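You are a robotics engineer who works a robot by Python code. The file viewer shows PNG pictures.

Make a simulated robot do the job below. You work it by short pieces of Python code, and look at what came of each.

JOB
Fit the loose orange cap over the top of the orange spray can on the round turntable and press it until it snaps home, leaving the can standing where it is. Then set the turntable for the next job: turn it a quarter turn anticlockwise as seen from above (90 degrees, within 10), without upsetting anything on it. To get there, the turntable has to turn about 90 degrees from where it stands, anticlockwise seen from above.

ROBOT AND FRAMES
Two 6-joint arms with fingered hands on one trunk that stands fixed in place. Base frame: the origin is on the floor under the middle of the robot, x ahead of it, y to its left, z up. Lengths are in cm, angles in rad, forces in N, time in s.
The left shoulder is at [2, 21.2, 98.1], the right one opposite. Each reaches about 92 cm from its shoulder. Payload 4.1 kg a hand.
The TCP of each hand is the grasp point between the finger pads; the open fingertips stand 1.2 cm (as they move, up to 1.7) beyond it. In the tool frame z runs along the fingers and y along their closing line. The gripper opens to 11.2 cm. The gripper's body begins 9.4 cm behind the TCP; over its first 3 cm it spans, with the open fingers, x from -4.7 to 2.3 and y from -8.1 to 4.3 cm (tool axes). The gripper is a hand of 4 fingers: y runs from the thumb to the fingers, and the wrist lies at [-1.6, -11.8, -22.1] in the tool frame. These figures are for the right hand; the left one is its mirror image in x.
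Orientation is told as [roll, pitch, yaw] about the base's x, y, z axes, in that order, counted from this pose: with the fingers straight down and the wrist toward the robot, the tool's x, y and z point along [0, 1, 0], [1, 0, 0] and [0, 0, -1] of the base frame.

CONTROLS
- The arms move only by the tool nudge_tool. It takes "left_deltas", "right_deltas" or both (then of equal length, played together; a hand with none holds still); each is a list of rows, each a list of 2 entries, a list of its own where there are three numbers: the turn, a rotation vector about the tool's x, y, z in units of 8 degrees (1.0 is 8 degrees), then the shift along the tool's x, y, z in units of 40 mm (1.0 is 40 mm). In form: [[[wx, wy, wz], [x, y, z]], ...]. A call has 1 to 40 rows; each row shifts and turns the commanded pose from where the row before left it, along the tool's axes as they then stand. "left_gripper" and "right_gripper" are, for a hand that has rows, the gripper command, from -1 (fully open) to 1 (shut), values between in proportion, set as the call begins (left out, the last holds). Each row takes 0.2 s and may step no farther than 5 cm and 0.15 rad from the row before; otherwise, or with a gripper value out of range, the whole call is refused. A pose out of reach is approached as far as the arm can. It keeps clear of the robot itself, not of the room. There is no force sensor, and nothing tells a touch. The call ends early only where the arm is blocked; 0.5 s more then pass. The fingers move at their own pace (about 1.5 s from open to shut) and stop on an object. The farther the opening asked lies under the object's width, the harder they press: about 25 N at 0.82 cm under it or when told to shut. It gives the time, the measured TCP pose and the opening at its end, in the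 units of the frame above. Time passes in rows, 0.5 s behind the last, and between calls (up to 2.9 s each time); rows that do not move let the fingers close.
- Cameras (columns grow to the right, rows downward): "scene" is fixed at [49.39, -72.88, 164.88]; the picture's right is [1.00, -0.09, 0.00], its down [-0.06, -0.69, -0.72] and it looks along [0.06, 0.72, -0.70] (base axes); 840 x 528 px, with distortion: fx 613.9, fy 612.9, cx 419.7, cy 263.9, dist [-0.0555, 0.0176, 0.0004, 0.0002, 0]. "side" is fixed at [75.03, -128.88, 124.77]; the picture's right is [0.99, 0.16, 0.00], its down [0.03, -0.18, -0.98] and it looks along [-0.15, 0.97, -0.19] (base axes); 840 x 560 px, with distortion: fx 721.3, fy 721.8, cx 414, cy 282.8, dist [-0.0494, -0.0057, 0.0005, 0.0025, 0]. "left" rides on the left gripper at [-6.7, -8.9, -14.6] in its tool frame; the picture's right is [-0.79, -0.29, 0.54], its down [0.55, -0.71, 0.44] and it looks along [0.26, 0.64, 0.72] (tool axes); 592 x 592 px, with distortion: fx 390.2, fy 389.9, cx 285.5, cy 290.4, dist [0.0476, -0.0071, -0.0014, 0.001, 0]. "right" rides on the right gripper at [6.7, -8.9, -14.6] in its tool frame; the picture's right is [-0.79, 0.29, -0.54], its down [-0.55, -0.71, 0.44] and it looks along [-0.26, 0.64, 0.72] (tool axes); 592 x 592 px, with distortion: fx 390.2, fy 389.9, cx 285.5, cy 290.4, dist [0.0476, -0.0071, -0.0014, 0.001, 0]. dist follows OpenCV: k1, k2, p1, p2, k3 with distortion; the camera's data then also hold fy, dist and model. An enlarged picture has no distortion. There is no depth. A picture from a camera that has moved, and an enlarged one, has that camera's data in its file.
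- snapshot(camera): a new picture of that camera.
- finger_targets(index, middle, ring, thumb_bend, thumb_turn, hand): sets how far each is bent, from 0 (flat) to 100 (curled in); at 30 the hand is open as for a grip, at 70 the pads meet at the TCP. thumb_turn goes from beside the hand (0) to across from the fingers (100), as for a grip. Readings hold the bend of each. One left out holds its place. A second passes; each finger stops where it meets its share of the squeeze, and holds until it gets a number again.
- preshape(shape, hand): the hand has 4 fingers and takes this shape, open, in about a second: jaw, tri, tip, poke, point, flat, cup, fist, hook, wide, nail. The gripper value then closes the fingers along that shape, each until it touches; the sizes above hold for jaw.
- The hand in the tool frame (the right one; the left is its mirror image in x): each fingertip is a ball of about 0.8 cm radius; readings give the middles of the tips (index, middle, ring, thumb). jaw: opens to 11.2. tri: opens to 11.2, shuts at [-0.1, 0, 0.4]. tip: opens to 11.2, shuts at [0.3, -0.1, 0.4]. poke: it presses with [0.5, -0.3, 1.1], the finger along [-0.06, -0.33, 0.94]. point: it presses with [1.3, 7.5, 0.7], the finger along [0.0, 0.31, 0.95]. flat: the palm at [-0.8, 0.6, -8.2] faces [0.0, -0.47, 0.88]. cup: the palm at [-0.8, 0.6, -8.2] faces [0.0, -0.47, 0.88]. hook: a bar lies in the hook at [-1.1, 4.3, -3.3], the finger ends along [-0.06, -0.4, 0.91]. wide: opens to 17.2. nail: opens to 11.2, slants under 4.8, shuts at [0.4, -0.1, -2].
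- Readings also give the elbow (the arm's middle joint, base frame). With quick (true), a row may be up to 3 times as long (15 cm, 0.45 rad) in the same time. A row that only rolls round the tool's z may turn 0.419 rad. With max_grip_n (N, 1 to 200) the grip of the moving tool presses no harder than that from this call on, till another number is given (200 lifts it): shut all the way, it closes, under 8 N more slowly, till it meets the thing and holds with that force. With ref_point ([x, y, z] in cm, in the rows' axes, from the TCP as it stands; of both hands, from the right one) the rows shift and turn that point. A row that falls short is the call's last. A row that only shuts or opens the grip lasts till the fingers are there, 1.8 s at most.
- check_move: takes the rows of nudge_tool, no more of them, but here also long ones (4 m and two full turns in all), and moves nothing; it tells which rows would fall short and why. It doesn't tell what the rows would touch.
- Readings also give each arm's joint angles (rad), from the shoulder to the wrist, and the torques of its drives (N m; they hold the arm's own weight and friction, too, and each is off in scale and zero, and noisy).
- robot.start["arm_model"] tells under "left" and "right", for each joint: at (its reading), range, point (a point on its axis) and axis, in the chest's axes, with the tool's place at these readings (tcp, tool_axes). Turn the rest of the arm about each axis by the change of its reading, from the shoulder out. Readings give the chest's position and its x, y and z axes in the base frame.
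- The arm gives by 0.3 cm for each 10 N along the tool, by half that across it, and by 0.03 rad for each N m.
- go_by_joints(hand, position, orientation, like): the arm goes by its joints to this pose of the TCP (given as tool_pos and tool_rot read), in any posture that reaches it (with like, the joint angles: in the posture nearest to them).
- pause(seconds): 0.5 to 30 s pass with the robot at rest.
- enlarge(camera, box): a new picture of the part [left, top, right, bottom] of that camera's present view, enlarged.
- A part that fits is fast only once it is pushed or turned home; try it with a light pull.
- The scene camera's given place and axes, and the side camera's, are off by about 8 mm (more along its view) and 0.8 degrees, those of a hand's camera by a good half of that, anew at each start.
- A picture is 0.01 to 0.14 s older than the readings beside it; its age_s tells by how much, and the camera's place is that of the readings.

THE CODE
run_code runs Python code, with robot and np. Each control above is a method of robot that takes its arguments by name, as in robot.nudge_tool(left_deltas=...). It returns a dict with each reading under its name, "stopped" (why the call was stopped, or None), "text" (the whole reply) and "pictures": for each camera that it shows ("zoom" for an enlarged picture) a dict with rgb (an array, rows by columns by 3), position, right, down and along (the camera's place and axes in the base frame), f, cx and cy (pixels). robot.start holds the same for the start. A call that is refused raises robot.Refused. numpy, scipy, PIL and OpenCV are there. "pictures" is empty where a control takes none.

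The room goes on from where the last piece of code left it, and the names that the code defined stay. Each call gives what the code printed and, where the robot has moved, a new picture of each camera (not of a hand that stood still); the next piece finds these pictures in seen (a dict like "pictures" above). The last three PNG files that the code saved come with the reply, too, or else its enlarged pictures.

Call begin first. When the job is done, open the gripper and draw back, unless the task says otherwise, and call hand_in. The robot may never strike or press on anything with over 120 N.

Request:
begin()

```text
The code runs in /workdir/runs/start0.
clock: 0.0
left_tool_pos: [44.82, 12.12, 120.03]
left_tool_rot: [0.0, 0.0, -0.219]
left_width: 11.16
left_shape: jaw
left_bend: [30.0, 30.0, 30.0, 30.0, 97.0]
left_fingertips: [[-1.19, 6.32, 0.38], [1.08, 6.42, 0.45], [3.31, 6.46, 0.06], [0.03, -6.38, 0.18]]
left_joint angles: [-0.698, 0.119, 0.0, 1.585, -0.588, 1.098, 0.548]
left_joint torques: [-4.33, -5.6, -1.05, -8.58, -1.03, -0.69, 0.17]
left_elbow: [8.05, 28.65, 134.31]
right_tool_pos: [43.53, -26.68, 120.34]
right_tool_rot: [-0.001, 0.002, -0.216]
right_width: 11.13
right_shape: jaw
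right_bend: [30.0, 30.0, 30.0, 30.0, 97.0]
right_fingertips: [[1.18, 6.31, 0.36], [-1.17, 6.33, 0.45], [-3.42, 6.38, 0.02], [0.01, -6.42, 0.23]]
right_joint angles: [-0.499, -0.024, 0.0, 1.665, -0.745, 1.187, 0.777]
right_joint torques: [-3.44, -4.85, -0.13, -4.78, -0.95, -0.61, -0.04]
right_elbow: [4.19, -32.67, 133.52]
chest position: [0.1, -0.06, 97.98]
chest axes: [[1.0, 0.0, 0.0], [0.0, 1.0, 0.0], [0.0, 0.0, 1.0]]
at 0 s; pictures: scene, right, left, side
```

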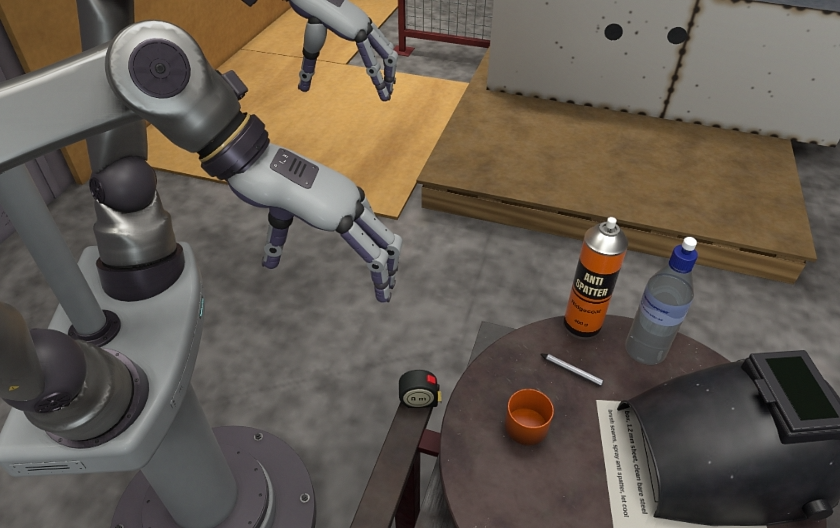

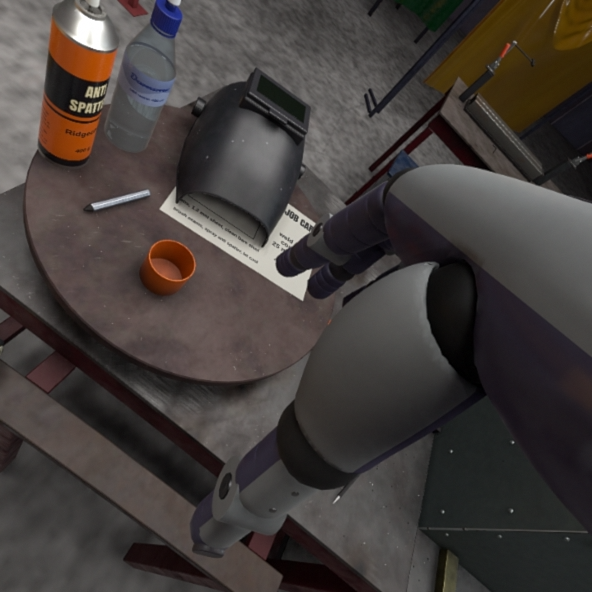

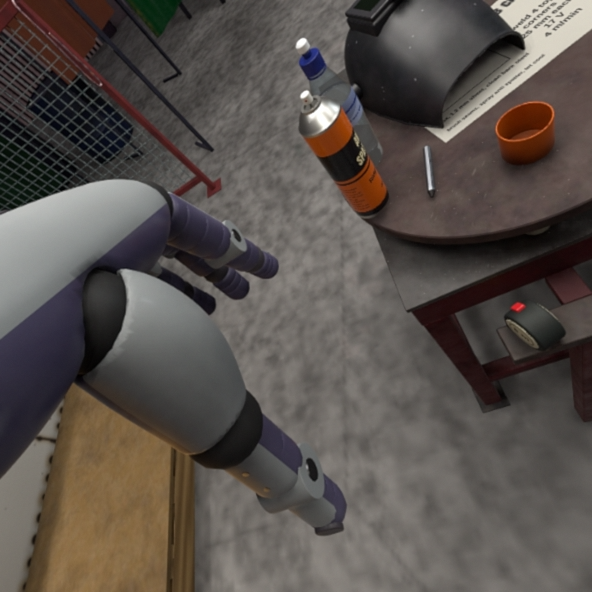

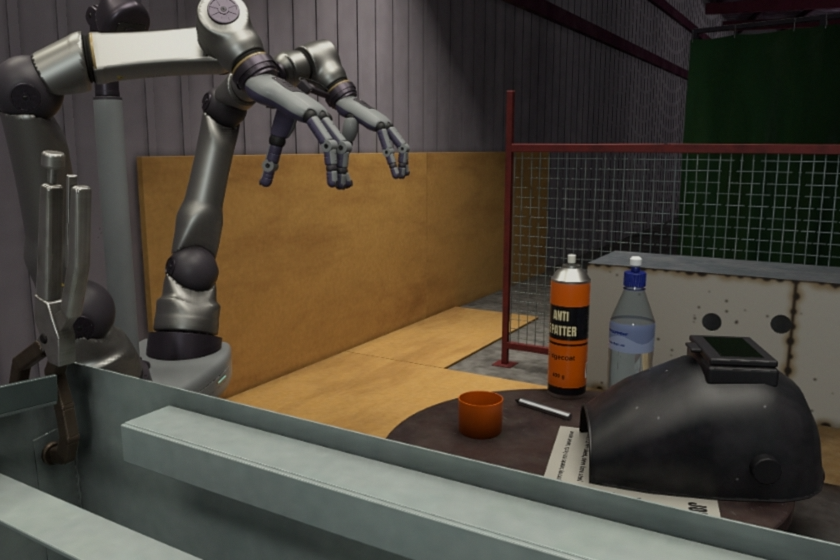

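```python
import json
print(robot.start.keys())
print(robot.start['arm_model'])
for k,v in robot.start['pictures'].items():
    print(k,{a:b for a,b in v.items() if a!='rgb'})
from PIL import Image
r=robot.enlarge(camera='scene',box=[470,190,730,460]); z1=r['pictures']['zoom']; Image.fromarray(z1['rgb']).save('a.png')
print({a:b for a,b in z1.items() if a!='rgb'})
r=robot.enlarge(camera='side',box=[430,240,680,460]); z2=r['pictures']['zoom']; Image.fromarray(z2['rgb']).save('b.png')
r=robot.enlarge(camera='right',box=[0,0,400,400]); z3=r['pictures']['zoom']; Image.fromarray(z3['rgb']).save('c.png')
print(r['text'])
```

```text
dict_keys(['stopped', 'text', 'clock', 'left_tool_pos', 'left_tool_rot', 'left_width', 'left_shape', 'left_bend', 'left_fingertips', 'left_joint angles', 'left_joint torques', 'left_elbow', 'right_tool_pos', 'right_tool_rot', 'right_width', 'right_shape', 'right_bend', 'right_fingertips', 'right_joint angles', 'right_joint torques', 'right_elbow', 'chest position', 'chest axes', 'pictures', 'arm_model'])
{'left': {'at': [-0.69796, 0.11921, 0.0, 1.58458, -0.58765, 1.09711, 0.54873], 'range': [[-2.25147, 2.25147], [-1.46608, 2.05949], [0.0, 0.0], [0.03491, 2.56563], [-2.86234, 2.86234], [-2.00713, 2.00713], [-3.00197, 3.00197]], 'point': [[2.0, 15.66, -15.14], [2.0, 21.19, 0.0], [3.02, 24.19, 10.71], [8.16, 28.87, 36.08], [15.35, 24.03, 40.41], [33.55, 16.38, 44.17], [37.66, 15.47, 38.58]], 'axis': [[0.0, 0.3429, 0.9394], [0.6426, 0.7197, -0.2627], [0.0, 0.0, 0.0], [0.6426, 0.7197, -0.2627], [-0.7594, 0.6438, -0.0938], [0.5912, 0.743, 0.3137], [-0.5882, 0.131, 0.7981]], 'slides': [False, False, False, False, False, False, False], 'tcp': [44.75, 12.19, 22.04], 'tool_axes': [[0.2165, 0.9763, -0.0007], [0.9763, -0.2165, 0.001], [0.0008, -0.0009, -1.0]]},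 'right': {'at': [-0.49934, -0.02496, 0.0, 1.66417, -0.74491, 1.18735, 0.77632], 'range': [[-2.25147, 2.25147], [-1.46608, 2.05949], [0.0, 0.0], [0.03491, 2.56563], [-2.86234, 2.86234], [-2.00713, 2.00713], [-3.00197, 3.00197]], 'point': [[2.0, -15.66, -15.14], [2.0, -21.19, 0.0], [1.76, -25.15, 10.44], [4.37, -32.77, 35.48], [12.46, -29.65, 39.82], [31.64, -25.75, 44.36], [35.76, -26.66, 38.77]], 'axis': [[0.0, 0.3429, -0.9394], [-0.4789, 0.8247, 0.301], [0.0, 0.0, 0.0], [-0.4789, 0.8247, 0.301], [0.8759, 0.4722, 0.0996], [-0.3927, 0.8173, -0.4217], [0.5877, -0.1296, -0.7986]], 'slides': [False, False, False, False, False, False, False], 'tcp': [43.54, -26.69, 22.23], 'tool_axes': [[0.2154, 0.9765, 0.0], [0.9765, -0.2154, 0.0], [0.0, 0.0, -1.0]]}}
scene {'position': array([ 49.39, -72.88, 164.88]), 'right': array([ 0.996 , -0.0895,  0.    ]), 'down': array([-0.0622, -0.6929, -0.7184]), 'along': array([ 0.0643,  0.7155, -0.6957]), 'f': 613.9, 'cx': 419.7, 'cy': 263.9, 'fy': 612.9, 'dist': array([-0.0555,  0.0176,  0.0004,  0.0002,  0.    ]), 'model': 'radial', 'age_s': 0.093}
right {'position': array([ 36.24, -18.19, 134.99]), 'right': array([ 0.1093, -0.8359,  0.538 ]), 'down': array([-0.8126, -0.3868, -0.4358]), 'along': array([ 0.5724, -0.3895, -0.7215]), 'f': 390.2, 'cx': 285.5, 'cy': 290.4, 'fy': 389.9, 'dist': array([ 0.0476, -0.0071, -0.0014,  0.001 ,  0.    ]), 'model': 'radial', 'age_s': 0.047}
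left {'position': array([ 34.6 ,   7.41, 134.76]), 'right': array([-0.4504, -0.7122, -0.5383]), 'down': array([-0.5744,  0.6927, -0.4361]), 'along': array([ 0.6835,  0.1127, -0.7212]), 'f': 390.2, 'cx': 285.5, 'cy': 290.4, 'fy': 389.9, 'dist': array([ 0.0476, -0.0071, -0.0014,  0.001 ,  0.    ]), 'model': 'radial', 'age_s': 0.037}
side {'position': array([  75.03, -128.88,  124.77]), 'right': array([0.9879, 0.1551, 0.    ]), 'down': array([ 0.0289, -0.1838, -0.9825]), 'along': array([-0.1524,  0.9706, -0.1861]), 'f': 721.3, 'cx': 414.0, 'cy': 282.8, 'fy': 721.8, 'dist': array([-0.0494, -0.0057,  0.0005,  0.0025,  0.    ]), 'model': 'radial', 'age_s': 0.093}
{'position': array([ 49.39, -72.88, 164.88]), 'right': array([ 0.996 , -0.0895,  0.    ]), 'down': array([-0.0622, -0.6929, -0.7184]), 'along': array([ 0.0643,  0.7155, -0.6957]), 'f': 1173.8, 'cx': 69.8, 'cy': 143.5, 'age_s': 0.093}
1.51 times; it has an f, cx and cy of its own
at 0 s; pictures: a.png, b.png, c.png
```

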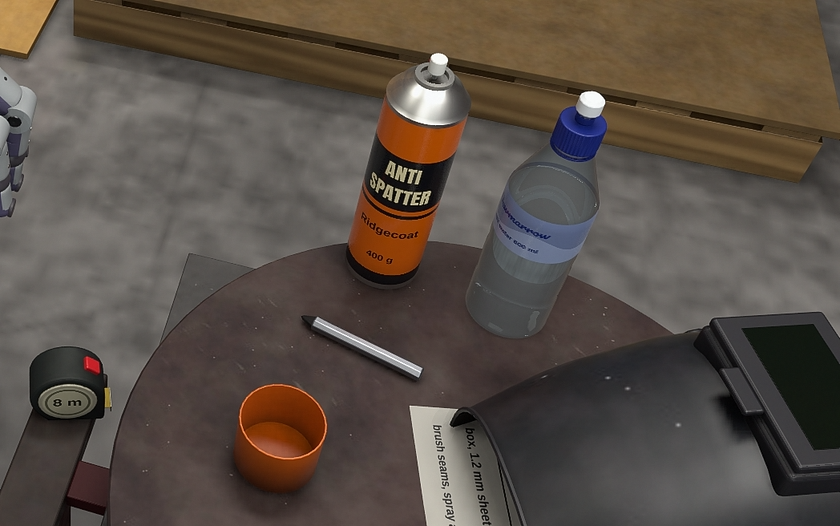

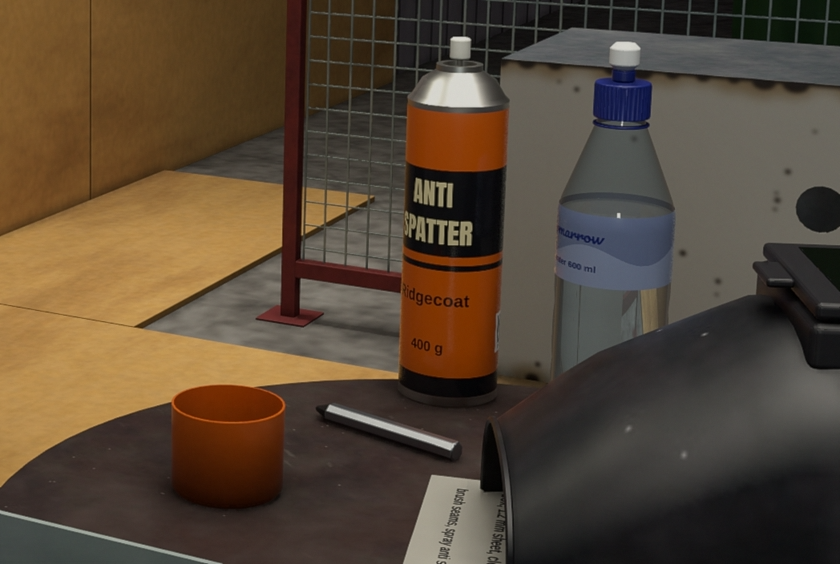

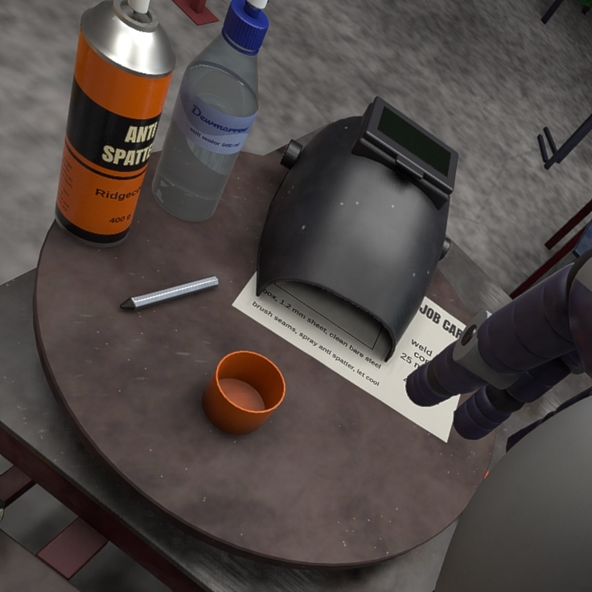

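```python
import cv2
from scipy.spatial.transform import Rotation as Rot
from scipy.optimize import least_squares
np.set_printoptions(precision=2,suppress=True,linewidth=150)
def K(c): return np.array([[c['f'],0,c['cx']],[0,c.get('fy',c['f']),c['cy']],[0,0,1.]])
def D(c): return np.array(c.get('dist',np.zeros(5)),float)
def Rc(c): return np.array([c['right'],c['down'],c['along']],float)
def ray(c,u,v):
    p=cv2.undistortPoints(np.array([[[u,v]]],float),K(c),D(c))[0,0]
    d=Rc(c).T@np.array([p[0],p[1],1.]); return np.array(c['position'],float),d/np.linalg.norm(d)
def proj(c,P):
    P=np.atleast_2d(np.array(P,float)); Q=(P-c['position'])@Rc(c).T
    uv,_=cv2.projectPoints(Q,np.zeros(3),np.zeros(3),K(c),D(c)); return uv[:,0,:]
def tri(obs):
    A=np.zeros((3,3));b=np.zeros(3);rs=[ray(*o) for o in obs]
    for o,d in rs:
        M=np.eye(3)-np.outer(d,d);A+=M;b+=M@o
    P=np.linalg.solve(A,b)
    return P,np.array([np.linalg.norm(np.cross(P-o,d)) for o,d in rs])
def onz(c,u,v,z):
    o,d=ray(c,u,v); return o+d*(z-o[2])/d[2]
S=robot.start['pictures']
print('cap rim ctr',tri([(z1,282.5,421),(z2,228,403),(z3,250,381),(S['left'],525.5,120)]))
print('nozzle top',tri([(z1,439,58),(z2,460.5,39),(S['left'],305,94)]))
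print('bottle top',tri([(z1,592,99),(z2,625,46),(S['left'],302,43)]))
print('pen tip',tri([(z1,302,318),(z2,316,408),(z3,120,306),(S['left'],432,198)]))
print('paper corner',tri([(z1,410,406),(z2,431,476),(z3,232,305),(S['left'],445,141)]))
```

```text
cap rim ctr (array([ 69.64, -25.2 ,  88.07]), array([0.23, 0.88, 0.54, 0.63]))
nozzle top (array([ 83.23,  -6.52, 107.12]), array([0.47, 0.7 , 0.37]))
bottle top (array([ 92.68, -12.58, 107.68]), array([0.41, 0.52, 0.31]))
pen tip (array([ 74.78, -12.08,  83.34]), array([0.4 , 0.99, 0.62, 0.54]))
paper corner (array([ 81.79, -21.37,  82.84]), array([0.28, 0.98, 0.53, 0.79]))
at 0 s; pictures: none, as the robot has not moved
```

```python
def fitcirc(P):
    P=np.array(P)[:,:2];A=np.c_[2*P,np.ones(len(P))];s=np.linalg.lstsq(A,(P**2).sum(1),rcond=None)[0]
    r=np.sqrt(s[2]+s[0]**2+s[1]**2);return s[:2],r,np.linalg.norm(P-s[:2],axis=1)-r
pts=[onz(z3,u,v,83) for u,v in [(36,290),(40,250),(50,365),(100,450),(200,527),(300,560),(360,562),(420,545),(470,500),(260,153)]]
print(np.array(pts),fitcirc(pts))
pts=[onz(z1,u,v,83) for u,v in [(111,490),(120,420),(160,345),(240,275),(330,245),(450,243),(600,285),(670,330)]]
print(np.array(pts),fitcirc(pts))
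print('tape',tri([(S['scene'],432,379),(S['left'],518,307)]))
AM=robot.start['arm_model'];CH=np.array([0.1,-0.06,97.98])
def fk(hand,q,full=False):
    m=AM[hand];R=np.eye(3);t=np.zeros(3);pts=[]
    for i in range(7):
        a=np.array(m['axis'][i]);p=np.array(m['point'][i])
        pts.append(R@p+t+CH)
        if np.linalg.norm(a)<.5: continue
        Ri=Rot.from_rotvec(a/np.linalg.norm(a)*(q[i]-m['at'][i])).as_matrix()
        t=t+R@(p-Ri@p);R=R@Ri
    T=Rot.from_matrix(np.array(m['tool_axes']).T).as_matrix()
    if full: return R@np.array(m['tcp'])+t+CH,R@T,np.array(pts)
    return R@np.array(m['tcp'])+t+CH,R@T
R0=np.array([[0,1,0],[1,0,0],[0,0,-1.]]).T
def rpy2R(r): return Rot.from_euler('xyz',r).as_matrix()@R0
def R2rpy(R): return Rot.from_matrix(R@R0.T).as_euler('xyz')
print(rpy2R(robot.start['right_tool_rot']).T)
r=robot.enlarge(camera='right',box=[270,270,390,390]); Image.fromarray(r['pictures']['zoom']['rgb']).save('a.png')
r=robot.enlarge(camera='left',box=[350,150,592,392]); Image.fromarray(r['pictures']['zoom']['rgb']).save('b.png')
r=robot.enlarge(camera='scene',box=[330,300,620,528]); Image.fromarray(r['pictures']['zoom']['rgb']).save('c.png')
```

```text
[[ 73.13  -4.97  83.  ]
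 [ 77.54  -3.36  83.  ]
 [ 66.4   -9.07  83.  ]
 [ 60.45 -15.62  83.  ]
 [ 56.71 -25.58  83.  ]
 [ 56.67 -35.26  83.  ]
 [ 58.41 -41.43  83.  ]
 [ 62.49 -48.13  83.  ]
 [ 70.41 -54.32  83.  ]
 [108.15 -16.71  83.  ]] (array([ 83.97, -30.39]), np.float64(27.721524329566552), array([-0.09,  0.06, -0.1 ,  0.05, -0.04,  0.01,  0.12,  0.14, -0.22,  0.05]))
[[ 56.69 -27.08  83.  ]
 [ 58.12 -20.96  83.  ]
 [ 62.4  -13.93  83.  ]
 [ 70.67  -6.96  83.  ]
 [ 79.61  -4.19  83.  ]
 [ 90.69  -4.94  83.  ]
 [102.42 -10.97  83.  ]
 [106.38 -16.3   83.  ]] (array([ 83.6 , -31.14]), np.float64(27.319974167778504), array([-0.1 ,  0.12, -0.01,  0.1 , -0.07, -0.18,  0.27, -0.13]))
tape (array([57.48, -8.61, 73.41]), array([0.11, 0.11]))
[[ 0.21  0.98 -0.  ]
 [ 0.98 -0.21 -0.  ]
 [-0.   -0.   -1.  ]]
at 0 s; pictures: a.png, b.png, c.png
```

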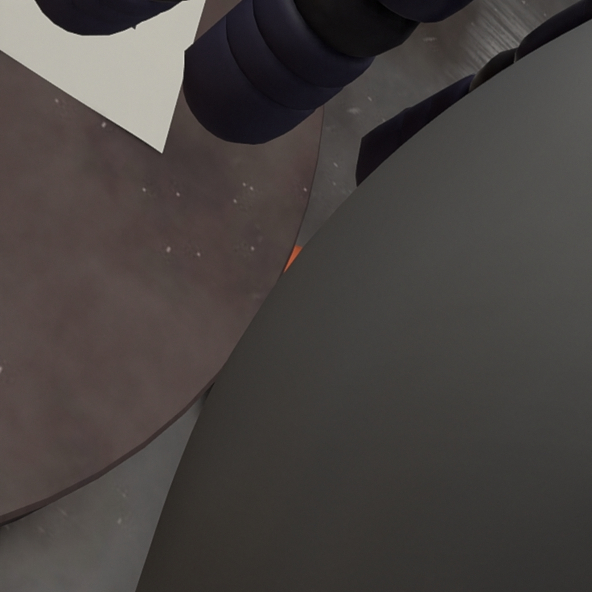

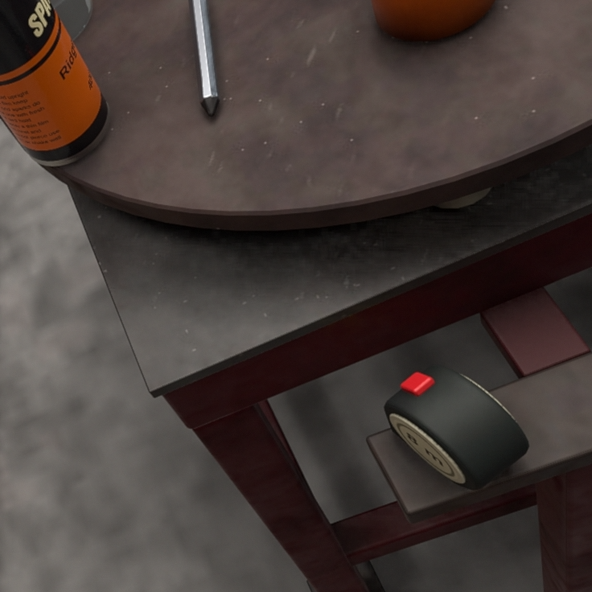

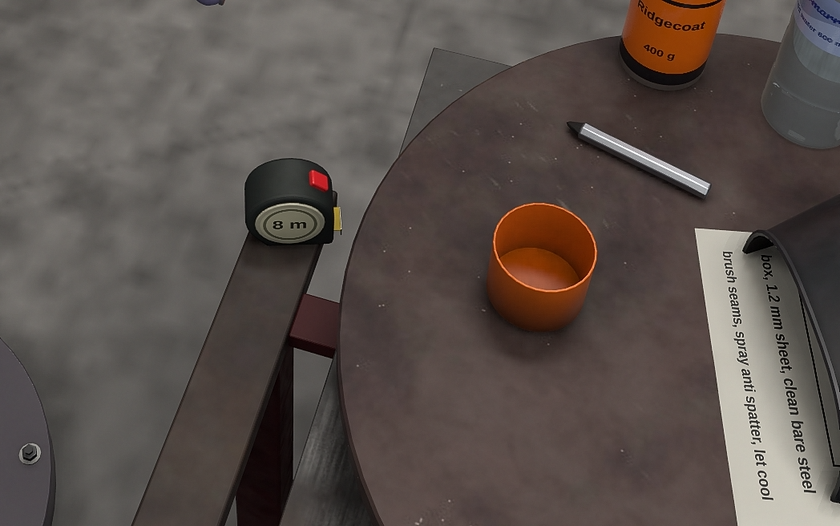

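```python
IDX=[0,1,3,4,5,6]
def ik(hand,p,R,q0):
    m=AM[hand];rg=np.array(m['range'])[IDX]
    def f(x):
        q=np.zeros(7);q[IDX]=x;pp,RR=fk(hand,q)
        return np.r_[pp-p,20*Rot.from_matrix(RR@R.T).as_rotvec()]
    x0=np.clip(np.array(q0)[IDX],rg[:,0]+1e-3,rg[:,1]-1e-3)
    s=least_squares(f,x0,bounds=(rg[:,0],rg[:,1]),max_nfev=60)
    q=np.zeros(7);q[IDX]=s.x;return q,np.linalg.norm(s.fun)
def ikall(hand,p,R,n=10,seed=0):
    rng=np.random.default_rng(seed);rg=np.array(AM[hand]['range']);out=[]
    for i in range(n):
        q0=rng.uniform(rg[:,0],rg[:,1])*0.7 if i else np.array(AM[hand]['at'])
        q,e=ik(hand,p,R,q0)
        if e<0.05 and not any(np.abs(q-o).max()<0.05 for o in out): out.append(q)
    return out
def sideR(yaw,down,xup):
    # fingers along heading yaw (deg), 'down' deg below level, closing line level; xup=+1: tool x up
    y_,d_=np.radians(yaw),np.radians(down)
    z=np.array([np.cos(y_)*np.cos(d_),np.sin(y_)*np.cos(d_),-np.sin(d_)])
    x=xup*np.array([np.cos(y_)*np.sin(d_),np.sin(y_)*np.sin(d_),np.cos(d_)])
    return np.c_[x,np.cross(z,x),z]
import time;t=time.time()
for xup in(-1,):
  for yaw in(-60,-40,-20,0,20):
    print('pick',xup,yaw,ikall('right',np.array([69.6,-25.2,86]),sideR(yaw,22,xup),6))
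  for yaw in(0,20,40,60):
    print('place',-xup,yaw,ikall('right',np.array([83.2,-6.5,105]),sideR(yaw,-22,-xup),6))
print(time.time()-t)
```

```text
pick -1 -60 [array([-0.02,  0.92,  0.  ,  1.89, -2.63,  1.11,  1.31]), array([-0.22,  0.94,  0.  ,  1.59,  0.84, -0.95, -2.11])]
pick -1 -40 [array([-0.11,  0.83,  0.  ,  1.84,  0.31, -0.84, -1.84])]
pick -1 -20 [array([ 0.06,  0.77,  0.  ,  1.96, -0.35, -0.78, -1.54])]
pick -1 0 [array([ 0.26,  0.78,  0.  ,  1.88, -1.13, -0.78, -1.14])]
pick -1 20 [array([ 0.41,  0.89,  0.  ,  1.54, -1.85, -1.  , -0.69])]
place 1 0 [array([-0.31,  1.65,  0.  ,  0.37, -2.37,  1.27, -2.44])]
place 1 20 [array([-0.37,  1.31,  0.  ,  0.83,  0.59, -1.12,  0.92]), array([-0.19,  1.29,  0.  ,  1.09, -2.76,  1.26, -1.98])]
place 1 40 [array([-0.26,  1.19,  0.  ,  1.1 ,  0.16, -1.01,  1.32])]
place 1 60 [array([-0.13,  1.19,  0.  ,  1.12, -0.38, -0.94,  1.76]), array([ 0.04,  1.21,  0.  ,  0.85,  2.45,  0.8 , -1.05])]
2.358450174331665
at 0 s; pictures: none, as the robot has not moved
```

```python
ST={'last':robot.start}
VIEWS=[]
def pose(hand,r=None):
    r=r or ST['last'];return np.array(r[hand+'_tool_pos'],float),rpy2R(r[hand+'_tool_rot'])
def upd(r):
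    if 'right_tool_pos' in r: ST['last']=r
    return r
def rows_to(p0,R0_,p1,R1,step=2.5,astep=0.1,ease=False):
    rv=Rot.from_matrix(R0_.T@R1).as_rotvec();d=np.array(p1,float)-p0
    n=max(1,int(np.ceil(max(np.linalg.norm(d)/step,np.linalg.norm(rv)/astep)-1e-9)))
    rows=[];R=R0_.copy()
    for i in range(n):
        rows.append([list(map(float,rv/n/np.radians(8))),list(map(float,R.T@d/n/4))])
        R=R@Rot.from_rotvec(rv/n).as_matrix()
    return rows
def show(hand):
    r=ST['last'];print(hand,'t',r['clock'],r[hand+'_tool_pos'],r[hand+'_tool_rot'],'w',r[hand+'_width'],'q',r[hand+'_joint angles'],'stop',r['stopped'])
def move(hand,p,R=None,step=2.5,astep=0.1,grip=None,quiet=False,**kw):
    p0,Ra=pose(hand);R=Ra if R is None else R
    rows=rows_to(p0,Ra,p,R,step,astep)
    for i in range(0,len(rows),40):
        a={hand+'_deltas':rows[i:i+40]}
        if grip is not None:a[hand+'_gripper']=grip
        r=upd(robot.nudge_tool(**a,**kw))
        if r['stopped']: break
    if not quiet:
        show(hand);pp,RR=pose(hand);print('  err',pp-p,np.degrees(Rot.from_matrix(RR@R.T).as_rotvec()))
    return r
def chk(hand,p,R=None,step=2.5,astep=0.1):
    p0,Ra=pose(hand);R=Ra if R is None else R
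    r=robot.check_move(**{hand+'_deltas':rows_to(p0,Ra,p,R,step,astep)[:40]});print(r['text']);return r
def snap(cam,keep=True):
    r=robot.snapshot(camera=cam);c=r['pictures'][cam]
    if keep: VIEWS.append((cam,c))
    return c
def zoom(cam,box,fn=None):
    c=robot.enlarge(camera=cam,box=[int(b) for b in box])['pictures']['zoom']
    if fn: Image.fromarray(c['rgb']).save(fn)
    return c
for k in S: VIEWS.append((k,S[k]))
p,R=pose('right')
Rt=rpy2R([0,-0.2,0.1])
r=chk('right',[52,-48,118],Rt);print(r.keys())
r=move('right',[52,-48,118],Rt);print(r['text'])
```

```text
every row is in reach
right fingertips at the last pose, as now bent (base frame): [[58.1, -46.2, 118.9], [58.4, -48.5, 118.9], [58.5, -50.8, 119.3], [45.8, -48.6, 116.5]]
dict_keys(['stopped', 'text', 'every row is in reach', 'right fingertips at the last pose, as now bent (base frame)', 'pictures'])
right t 2.6 [52.11, -48.03, 117.89] [-0.002, -0.201, 0.098] w 11.14 q [0.237, 0.195, 0.0, 1.087, 0.024, 0.99, -0.497] stop None
  err [ 0.11 -0.03 -0.11] [-0.11 -0.07 -0.14]
clock: 2.6
left_tool_pos: [44.83, 12.11, 120.03]
left_tool_rot: [0.0, 0.0, -0.219]
left_width: 11.16
left_shape: jaw
left_bend: [30.0, 30.0, 30.0, 30.0, 97.0]
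left_fingertips: [[-1.19, 6.32, 0.38], [1.08, 6.42, 0.45], [3.31, 6.46, 0.06], [0.03, -6.38, 0.18]]
left_joint angles: [-0.698, 0.119, 0.0, 1.585, -0.588, 1.096, 0.548]
left_joint torques: [-4.28, -5.41, -1.06, -8.74, -1.04, -0.64, 0.14]
left_elbow: [8.05, 28.65, 134.31]
right_tool_pos: [52.11, -48.03, 117.89]
right_tool_rot: [-0.002, -0.201, 0.098]
right_width: 11.14
right_shape: jaw
right_bend: [30.0, 30.0, 30.0, 30.0, 97.0]
right_fingertips: [[1.18, 6.31, 0.36], [-1.17, 6.33, 0.45], [-3.42, 6.38, 0.02], [0.01, -6.42, 0.23]]
right_joint angles: [0.237, 0.195, 0.0, 1.087, 0.024, 0.99, -0.497]
right_joint torques: [-3.86, -13.32, -0.17, -5.33, -0.18, -0.8, -0.09]
right_elbow: [12.58, -36.1, 130.72]
right joints allow a turn about the tool's z of: [2.094, -0.524]
chest position: [0.11, -0.06, 97.98]
chest axes: [[1.0, 0.0, -0.0001], [0.0, 1.0, 0.0], [0.0001, 0.0, 1.0]]
at 3 s; pictures: scene, right, side
```

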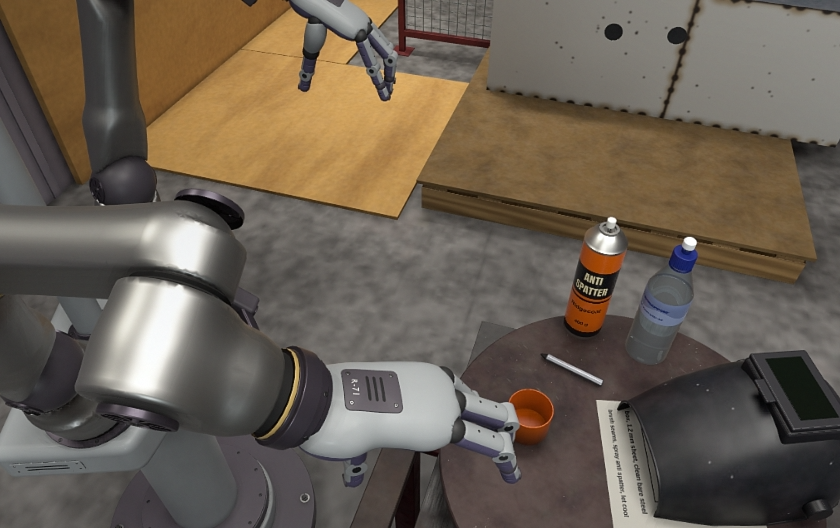

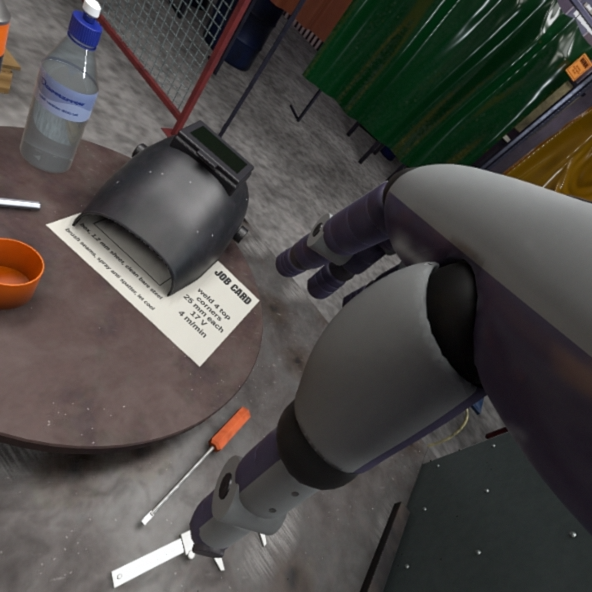

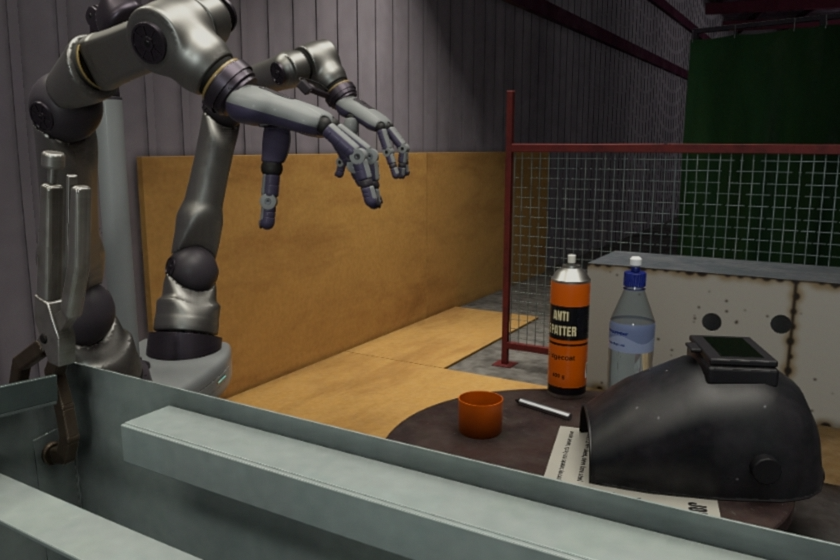

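```python
def grab(hand):
    c=snap(hand,keep=False);p,R=pose(hand);c=dict(c);c['tp']=p;c['tR']=R;VIEWS.append((hand,c));return c
for i,(k,c) in enumerate(VIEWS):
    if k in('left','right'):
        c['tp'],c['tR']=pose(k,robot.start)
grab('right')
ims=[]
for p,rp in [([56,-40,108],[0,0.0,0.35]),([55,-28,108],[0.0,0.05,-0.1]),([58,-22,116],[0.15,0.2,-0.2])]:
    move('right',p,rpy2R(rp));ims.append(grab('right')['rgb'])
Image.fromarray(np.hstack(ims)).save('a.png')
r=upd(robot.preshape(shape='tri',hand='right'));print(r['right_fingertips'],r['right_bend'])
```

```text
right t 4.3 [55.83, -39.9, 107.94] [-0.005, -0.002, 0.352] w 11.14 q [0.127, 0.36, 0.0, 1.168, -0.009, 1.004, -0.588] stop None
  err [-0.17  0.1  -0.06] [-0.23 -0.21  0.11]
right t 5.8 [55.06, -28.08, 108.24] [0.003, 0.049, -0.101] w 11.14 q [-0.216, 0.262, 0.0, 1.621, -0.658, 0.817, 0.56] stop None
  err [ 0.06 -0.08  0.24] [ 0.17 -0.07 -0.07]
right t 7.2 [58.04, -21.99, 116.09] [0.152, 0.204, -0.202] w 11.14 q [-0.326, 0.527, 0.0, 0.901, -0.428, 1.36, 0.525] stop None
  err [0.04 0.01 0.09] [ 0.16  0.2  -0.14]
[[1.18, 6.31, 0.36], [-1.17, 6.33, 0.45], [-2.73, -1.92, -3.96], [0.01, -6.42, 0.23]] [30.0, 30.0, 91.0, 30.0, 97.0]
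at 8 s; pictures: scene, right, side, a.png
```

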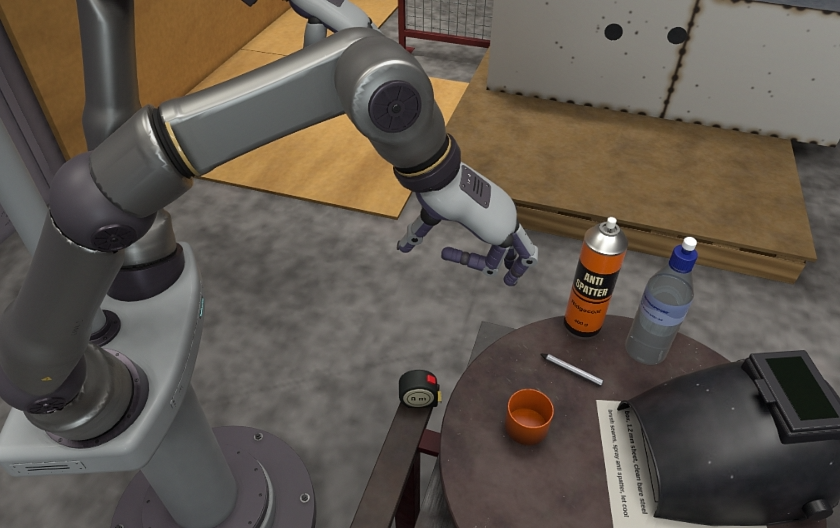

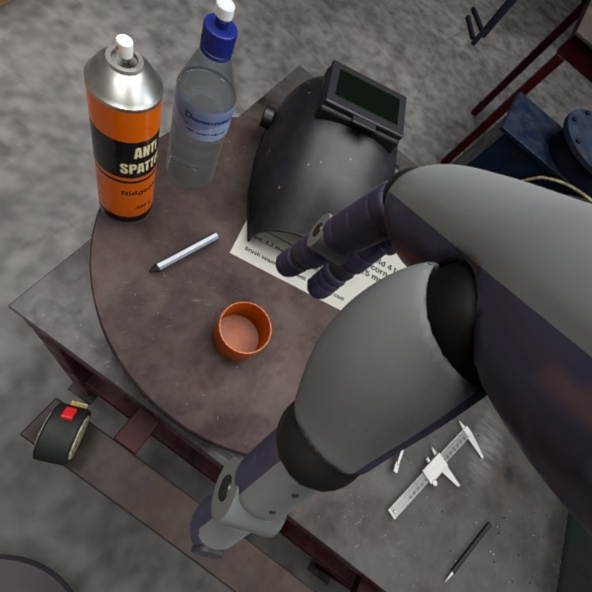

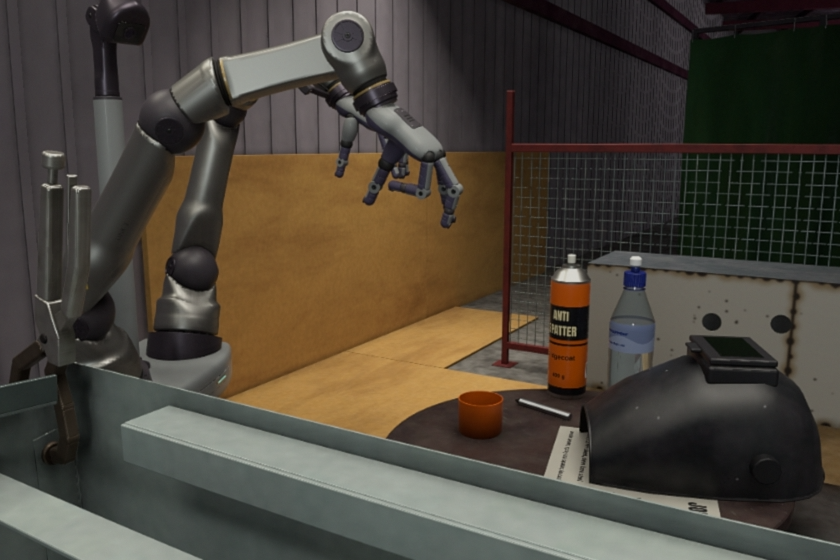

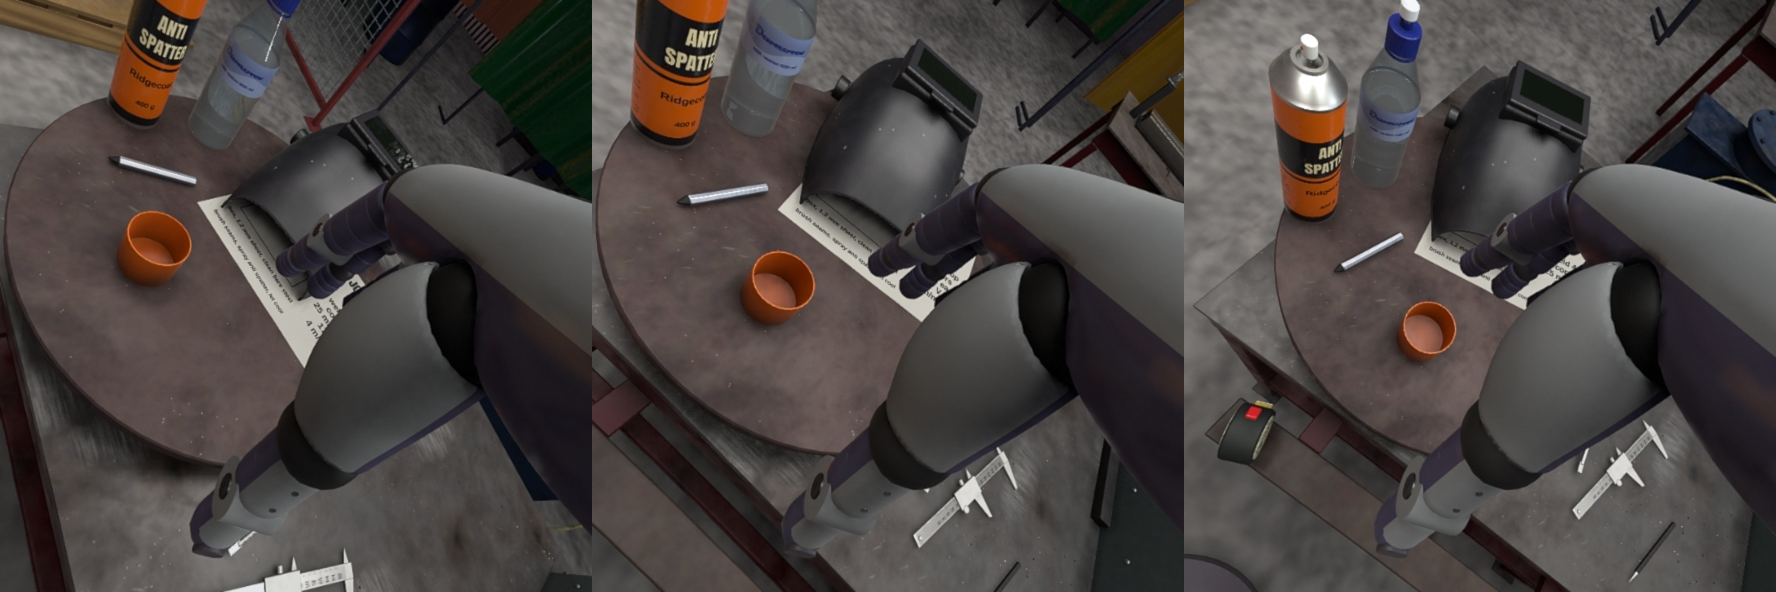

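```python
r=upd(robot.preshape(shape='jaw',hand='right'))
RES=0.1;X0,Y0,N=53.,-61.,620
def rect(c,z=83.):
    gx,gy=np.meshgrid(X0+RES*np.arange(N),Y0+RES*np.arange(N)[::-1])
    P=np.c_[gx.ravel(),gy.ravel(),np.full(gx.size,z)]
    Q=(P-c['position'])@Rc(c).T;x=Q[:,0]/Q[:,2];y=Q[:,1]/Q[:,2];r2=x*x+y*y;d=D(c)
    f=1+d[0]*r2+d[1]*r2*r2
    u=c['f']*(x*f+2*d[2]*x*y+d[3]*(r2+2*x*x))+c['cx'];v=c.get('fy',c['f'])*(y*f+d[2]*(r2+2*y*y)+2*d[3]*x*y)+c['cy']
    bad=(Q[:,2]<1)|(r2>1.6);u[bad]=-10;v[bad]=-10
    return cv2.remap(c['rgb'],u.reshape(N,N).astype('f4'),v.reshape(N,N).astype('f4'),cv2.INTER_CUBIC)
print([k for k,c in VIEWS])
RI=[rect(c) for k,c in VIEWS]
Image.fromarray(np.vstack([np.hstack([RI[0],RI[1],RI[2]]),np.hstack([RI[4],RI[5],RI[6]])])).save('a.png')
```

```text
['scene', 'right', 'left', 'side', 'right', 'right', 'right', 'right']
at 9 s; pictures: scene, side, a.png
```

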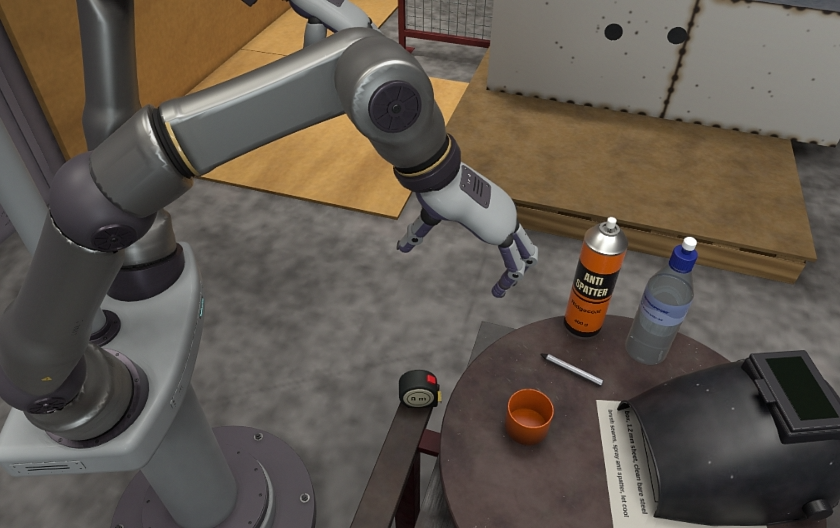

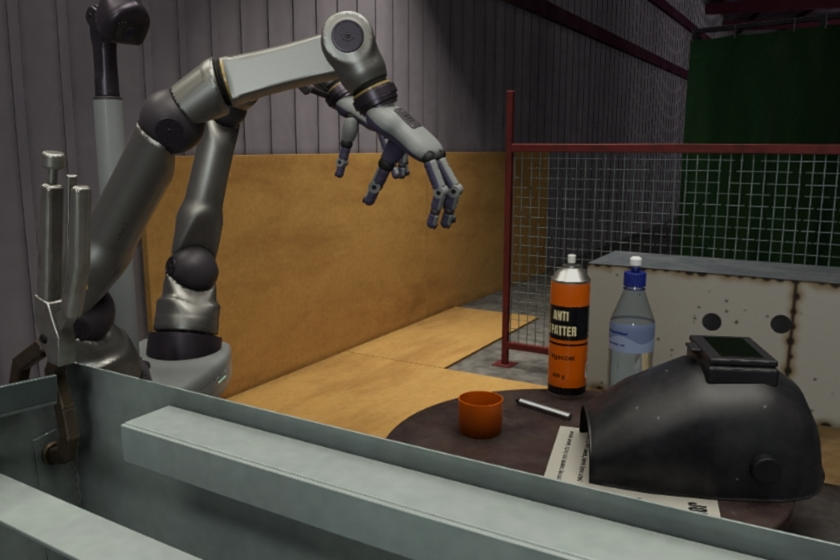

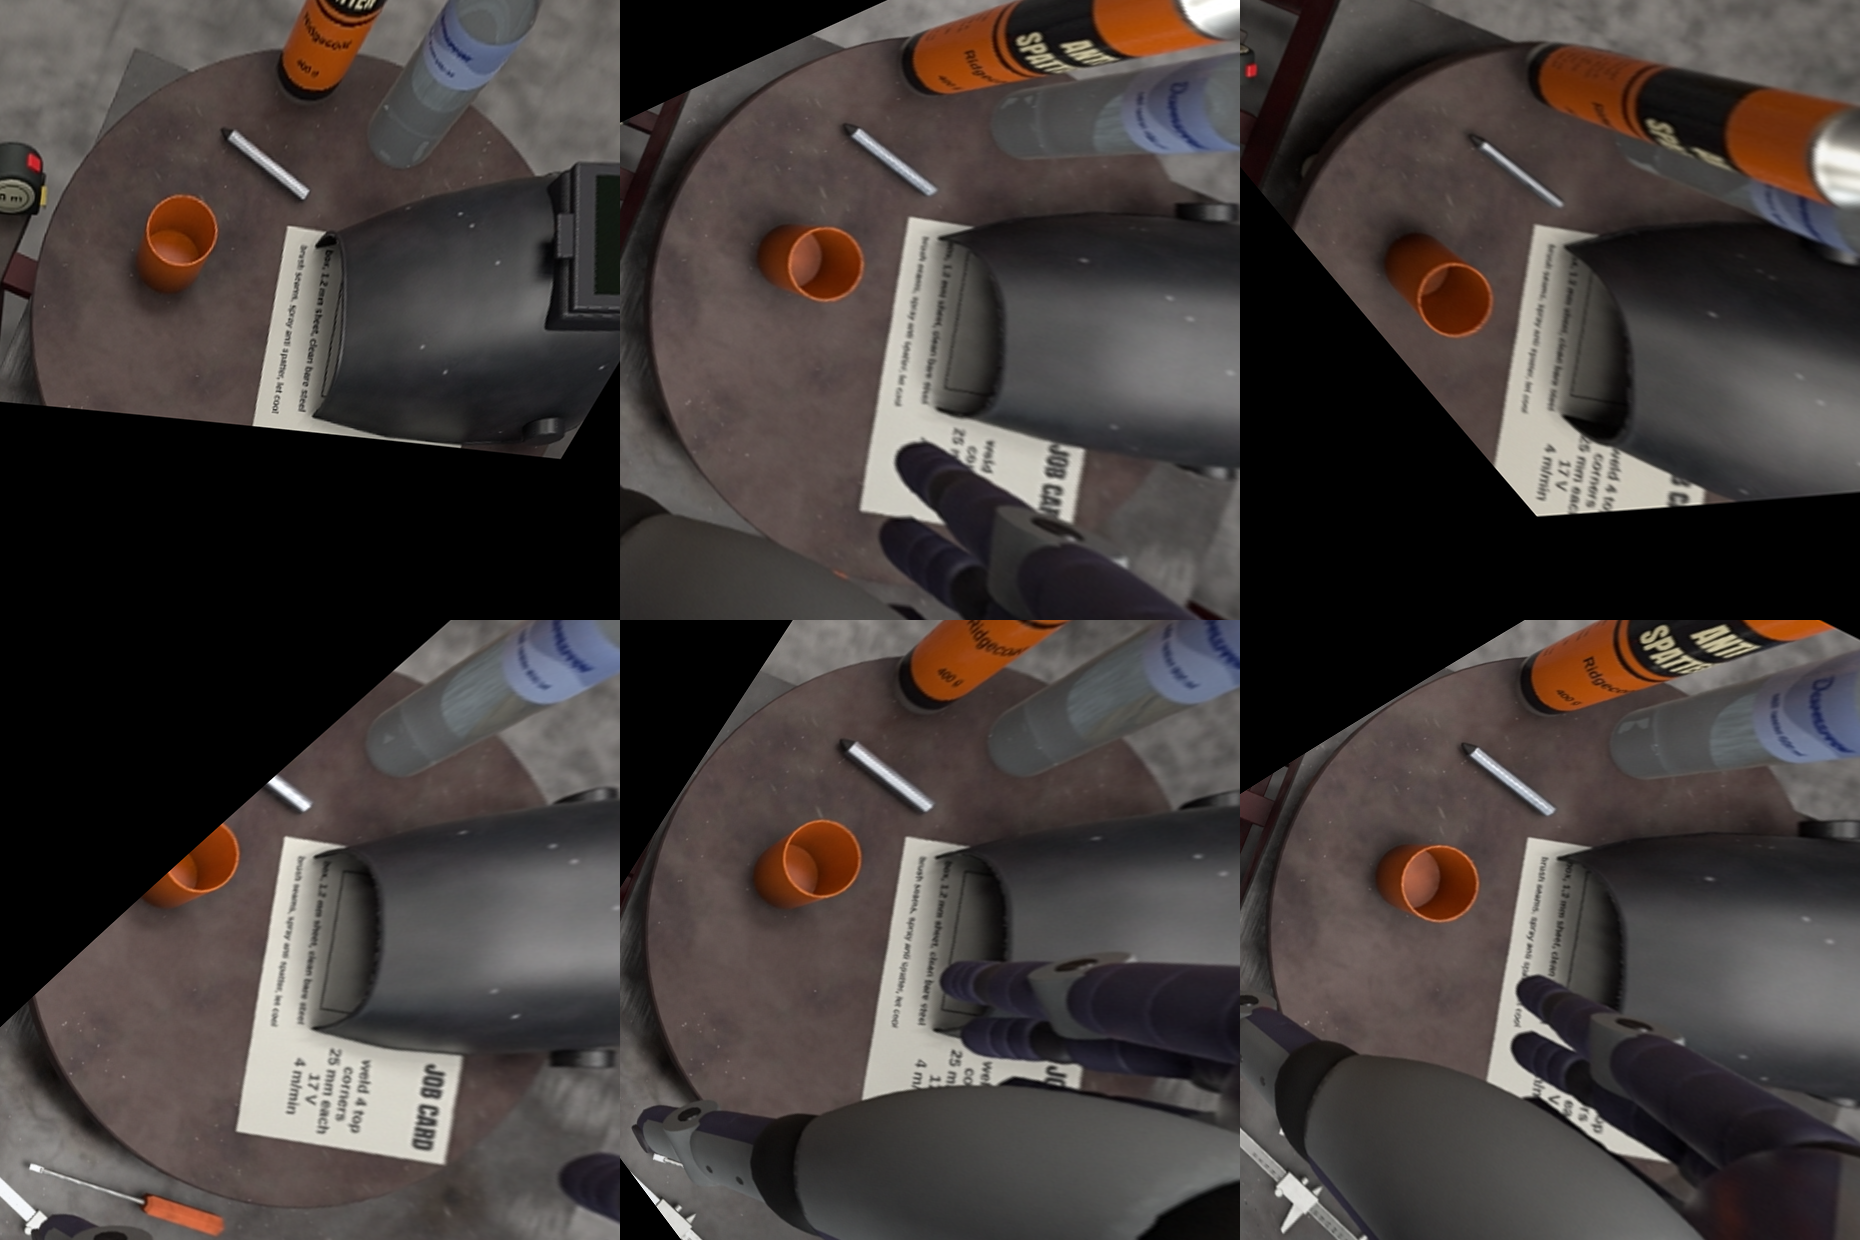

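```python
def hp(im):
    g=cv2.cvtColor(im,cv2.COLOR_RGB2GRAY).astype('f4');g=np.log(g+10)
    return cv2.GaussianBlur(g,(0,0),1.2)-cv2.GaussianBlur(g,(0,0),7)
H=[hp(i) for i in RI]
def match(ref,im,u,v,h=22,s=18):
    if min(u,v)<h+s or max(u,v)>=N-h-s: return None
    t=ref[v-h:v+h+1,u-h:u+h+1];w=im[v-h-s:v+h+s+1,u-h-s:u+h+s+1]
    m=cv2.matchTemplate(w,t,cv2.TM_CCOEFF_NORMED);_,mx,_,(a,b)=cv2.minMaxLoc(m)
    if mx<0.55 or a in(0,2*s) or b in(0,2*s): return None
    da=.5*(m[b,a-1]-m[b,a+1])/(m[b,a-1]-2*mx+m[b,a+1]);db=.5*(m[b-1,a]-m[b+1,a])/(m[b-1,a]-2*mx+m[b+1,a])
    return u+a-s+da,v+b-s+db,mx
def r2w(u,v,z=83.): return np.array([X0+RES*u,Y0+RES*(N-1-v),z])
cand=[(u,v) for u in range(70,240,30) for v in range(110,520,30)]
cand=[(u,v) for u,v in cand if np.linalg.norm(r2w(u,v)[:2]-[83.8,-30.5])<24 and not(110<u<280 and 170<v<340) and not(u>195 and v<200)]
cand+=[(292,228),(288,262),(283,300),(278,340),(274,375),(270,402)]
OBS=[];PTS=[]
for u,v in cand:
    o=[(1,proj(VIEWS[1][1],r2w(u,v))[0])]
    for j in(0,2,4,5,6,7):
        m=match(H[1],H[j],u,v,h=22 if u<260 else 14)
        if m:o.append((j,proj(VIEWS[j][1],r2w(m[0],m[1]))[0]))
    if len(o)>2:
        OBS+=[(len(PTS),j,uv) for j,uv in o];PTS.append((r2w(u,v),True))
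print(len(PTS),np.bincount([o[1] for o in OBS]))
def z2o(z,c,u,v):
    o,d=ray(z,u,v);return proj(c,o+50*d)[0]
man={'noz':[(0,z2o(z1,S['scene'],439,58)),(3,z2o(z2,S['side'],460.5,39)),(2,(305,94)),(7,(124,39.5))],
 'bot':[(0,z2o(z1,S['scene'],592,99)),(3,z2o(z2,S['side'],625,45)),(2,(302,43))],
 'pen':[(0,z2o(z1,S['scene'],302,318)),(3,z2o(z2,S['side'],316,408)),(1,z2o(z3,S['right'],120,306)),(5,(108,158)),(6,(85,204)),(7,(150,271))],
 'pap':[(0,z2o(z1,S['scene'],410,406)),(3,z2o(z2,S['side'],431,476)),(1,z2o(z3,S['right'],232,305)),(2,(445,141)),(4,(46,224)),(5,(197,202)),(6,(186,209)),(7,(230,253))],
 'rim':[(0,z2o(z1,S['scene'],282.5,421)),(3,z2o(z2,S['side'],228,403)),(1,z2o(z3,S['right'],250,381)),(2,(525.5,120))],
 'tape':[(0,(432,379)),(2,(518,307)),(7,(69,412))],
 'corner':[(0,(482,321)),(2,(407,310)),(7,(9,306))]}
MI={}
for k,o in man.items():
    P,_=tri([(VIEWS[j][1],*uv) for j,uv in o]);MI[k]=len(PTS);OBS+=[(len(PTS),j,np.array(uv,float)) for j,uv in o];PTS.append((P,False))
CAMS=['scene','side','right','left']
def corr(c,x):
    c=dict(c);R=Rc(c).T;c['position']=np.array(c['position'])+R@x[:3];R=R@Rot.from_rotvec(x[3:]).as_matrix()
    c['right'],c['down'],c['along']=R.T;return c
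def BA():
    nV=len(VIEWS);P0=np.array([p for p,_ in PTS]);pl=np.array([f for _,f in PTS])
    byv=[[o for o in OBS if o[1]==j] for j in range(nV)]
    def f(x):
        cx=x[:24].reshape(4,6);vx=x[24:24+6*nV].reshape(nV,6);h=x[24+6*nV];P=P0+x[25+6*nV:].reshape(-1,3)
        res=[]
        for j,(k,c) in enumerate(VIEWS):
            if not byv[j]: continue
            cc=corr(c,cx[CAMS.index(k)]+(vx[j] if k in('left','right') else 0))
            e=(proj(cc,P[[o[0] for o in byv[j]]])-np.array([o[2] for o in byv[j]])).ravel()/0.5
            res.append(np.sign(e)*np.sqrt(2*np.log1p(e*e/2)))
        res+=[(cx[:2]/np.r_[.6,.6,1.,[.01]*3]).ravel(),(cx[2:]/np.r_[[.35]*3,[.006]*3]).ravel(),(vx/np.r_[[.05]*3,[.002]*3]).ravel(),(P[pl,2]-83-h)/.02]
        return np.concatenate(res)
    s=least_squares(f,np.zeros(25+6*nV+3*len(PTS)),x_scale='jac',max_nfev=40)
    x=s.x;return x[:24].reshape(4,6),83+x[24+6*nV],P0+x[25+6*nV:].reshape(-1,3),s
t=time.time();CX,HT,PP,s=BA();print(time.time()-t,s.cost,len(s.fun))
print(np.c_[CX[:,:3],np.degrees(CX[:,3:])],HT)
for k in MI:print(k,PP[MI[k]])
def cal(cam,c): return corr(c,CX[CAMS.index(cam)])
```

```text
38 [25 38 14  0 24 38 30 17]
13.193580389022827 75.18824221243692 544
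[[ 0.13 -0.01 -0.41 -0.15 -0.28 -0.37]
 [ 0.14 -0.15  1.09  0.1   0.4   0.15]
 [ 0.2   0.04  0.54 -0.44  0.43 -0.06]
 [ 0.13  0.12 -0.58 -0.1   0.25  0.13]] 83.03286851778256
noz [ 83.38  -6.65 107.14]
bot [ 92.79 -12.76 107.7 ]
pen [ 74.7  -12.64  83.55]
pap [ 81.64 -21.85  83.03]
rim [ 69.61 -25.73  88.3 ]
tape [57.01 -8.82 73.06]
corner [67.77  2.44 74.97]
at 9 s; pictures: none, as the robot has not moved
```

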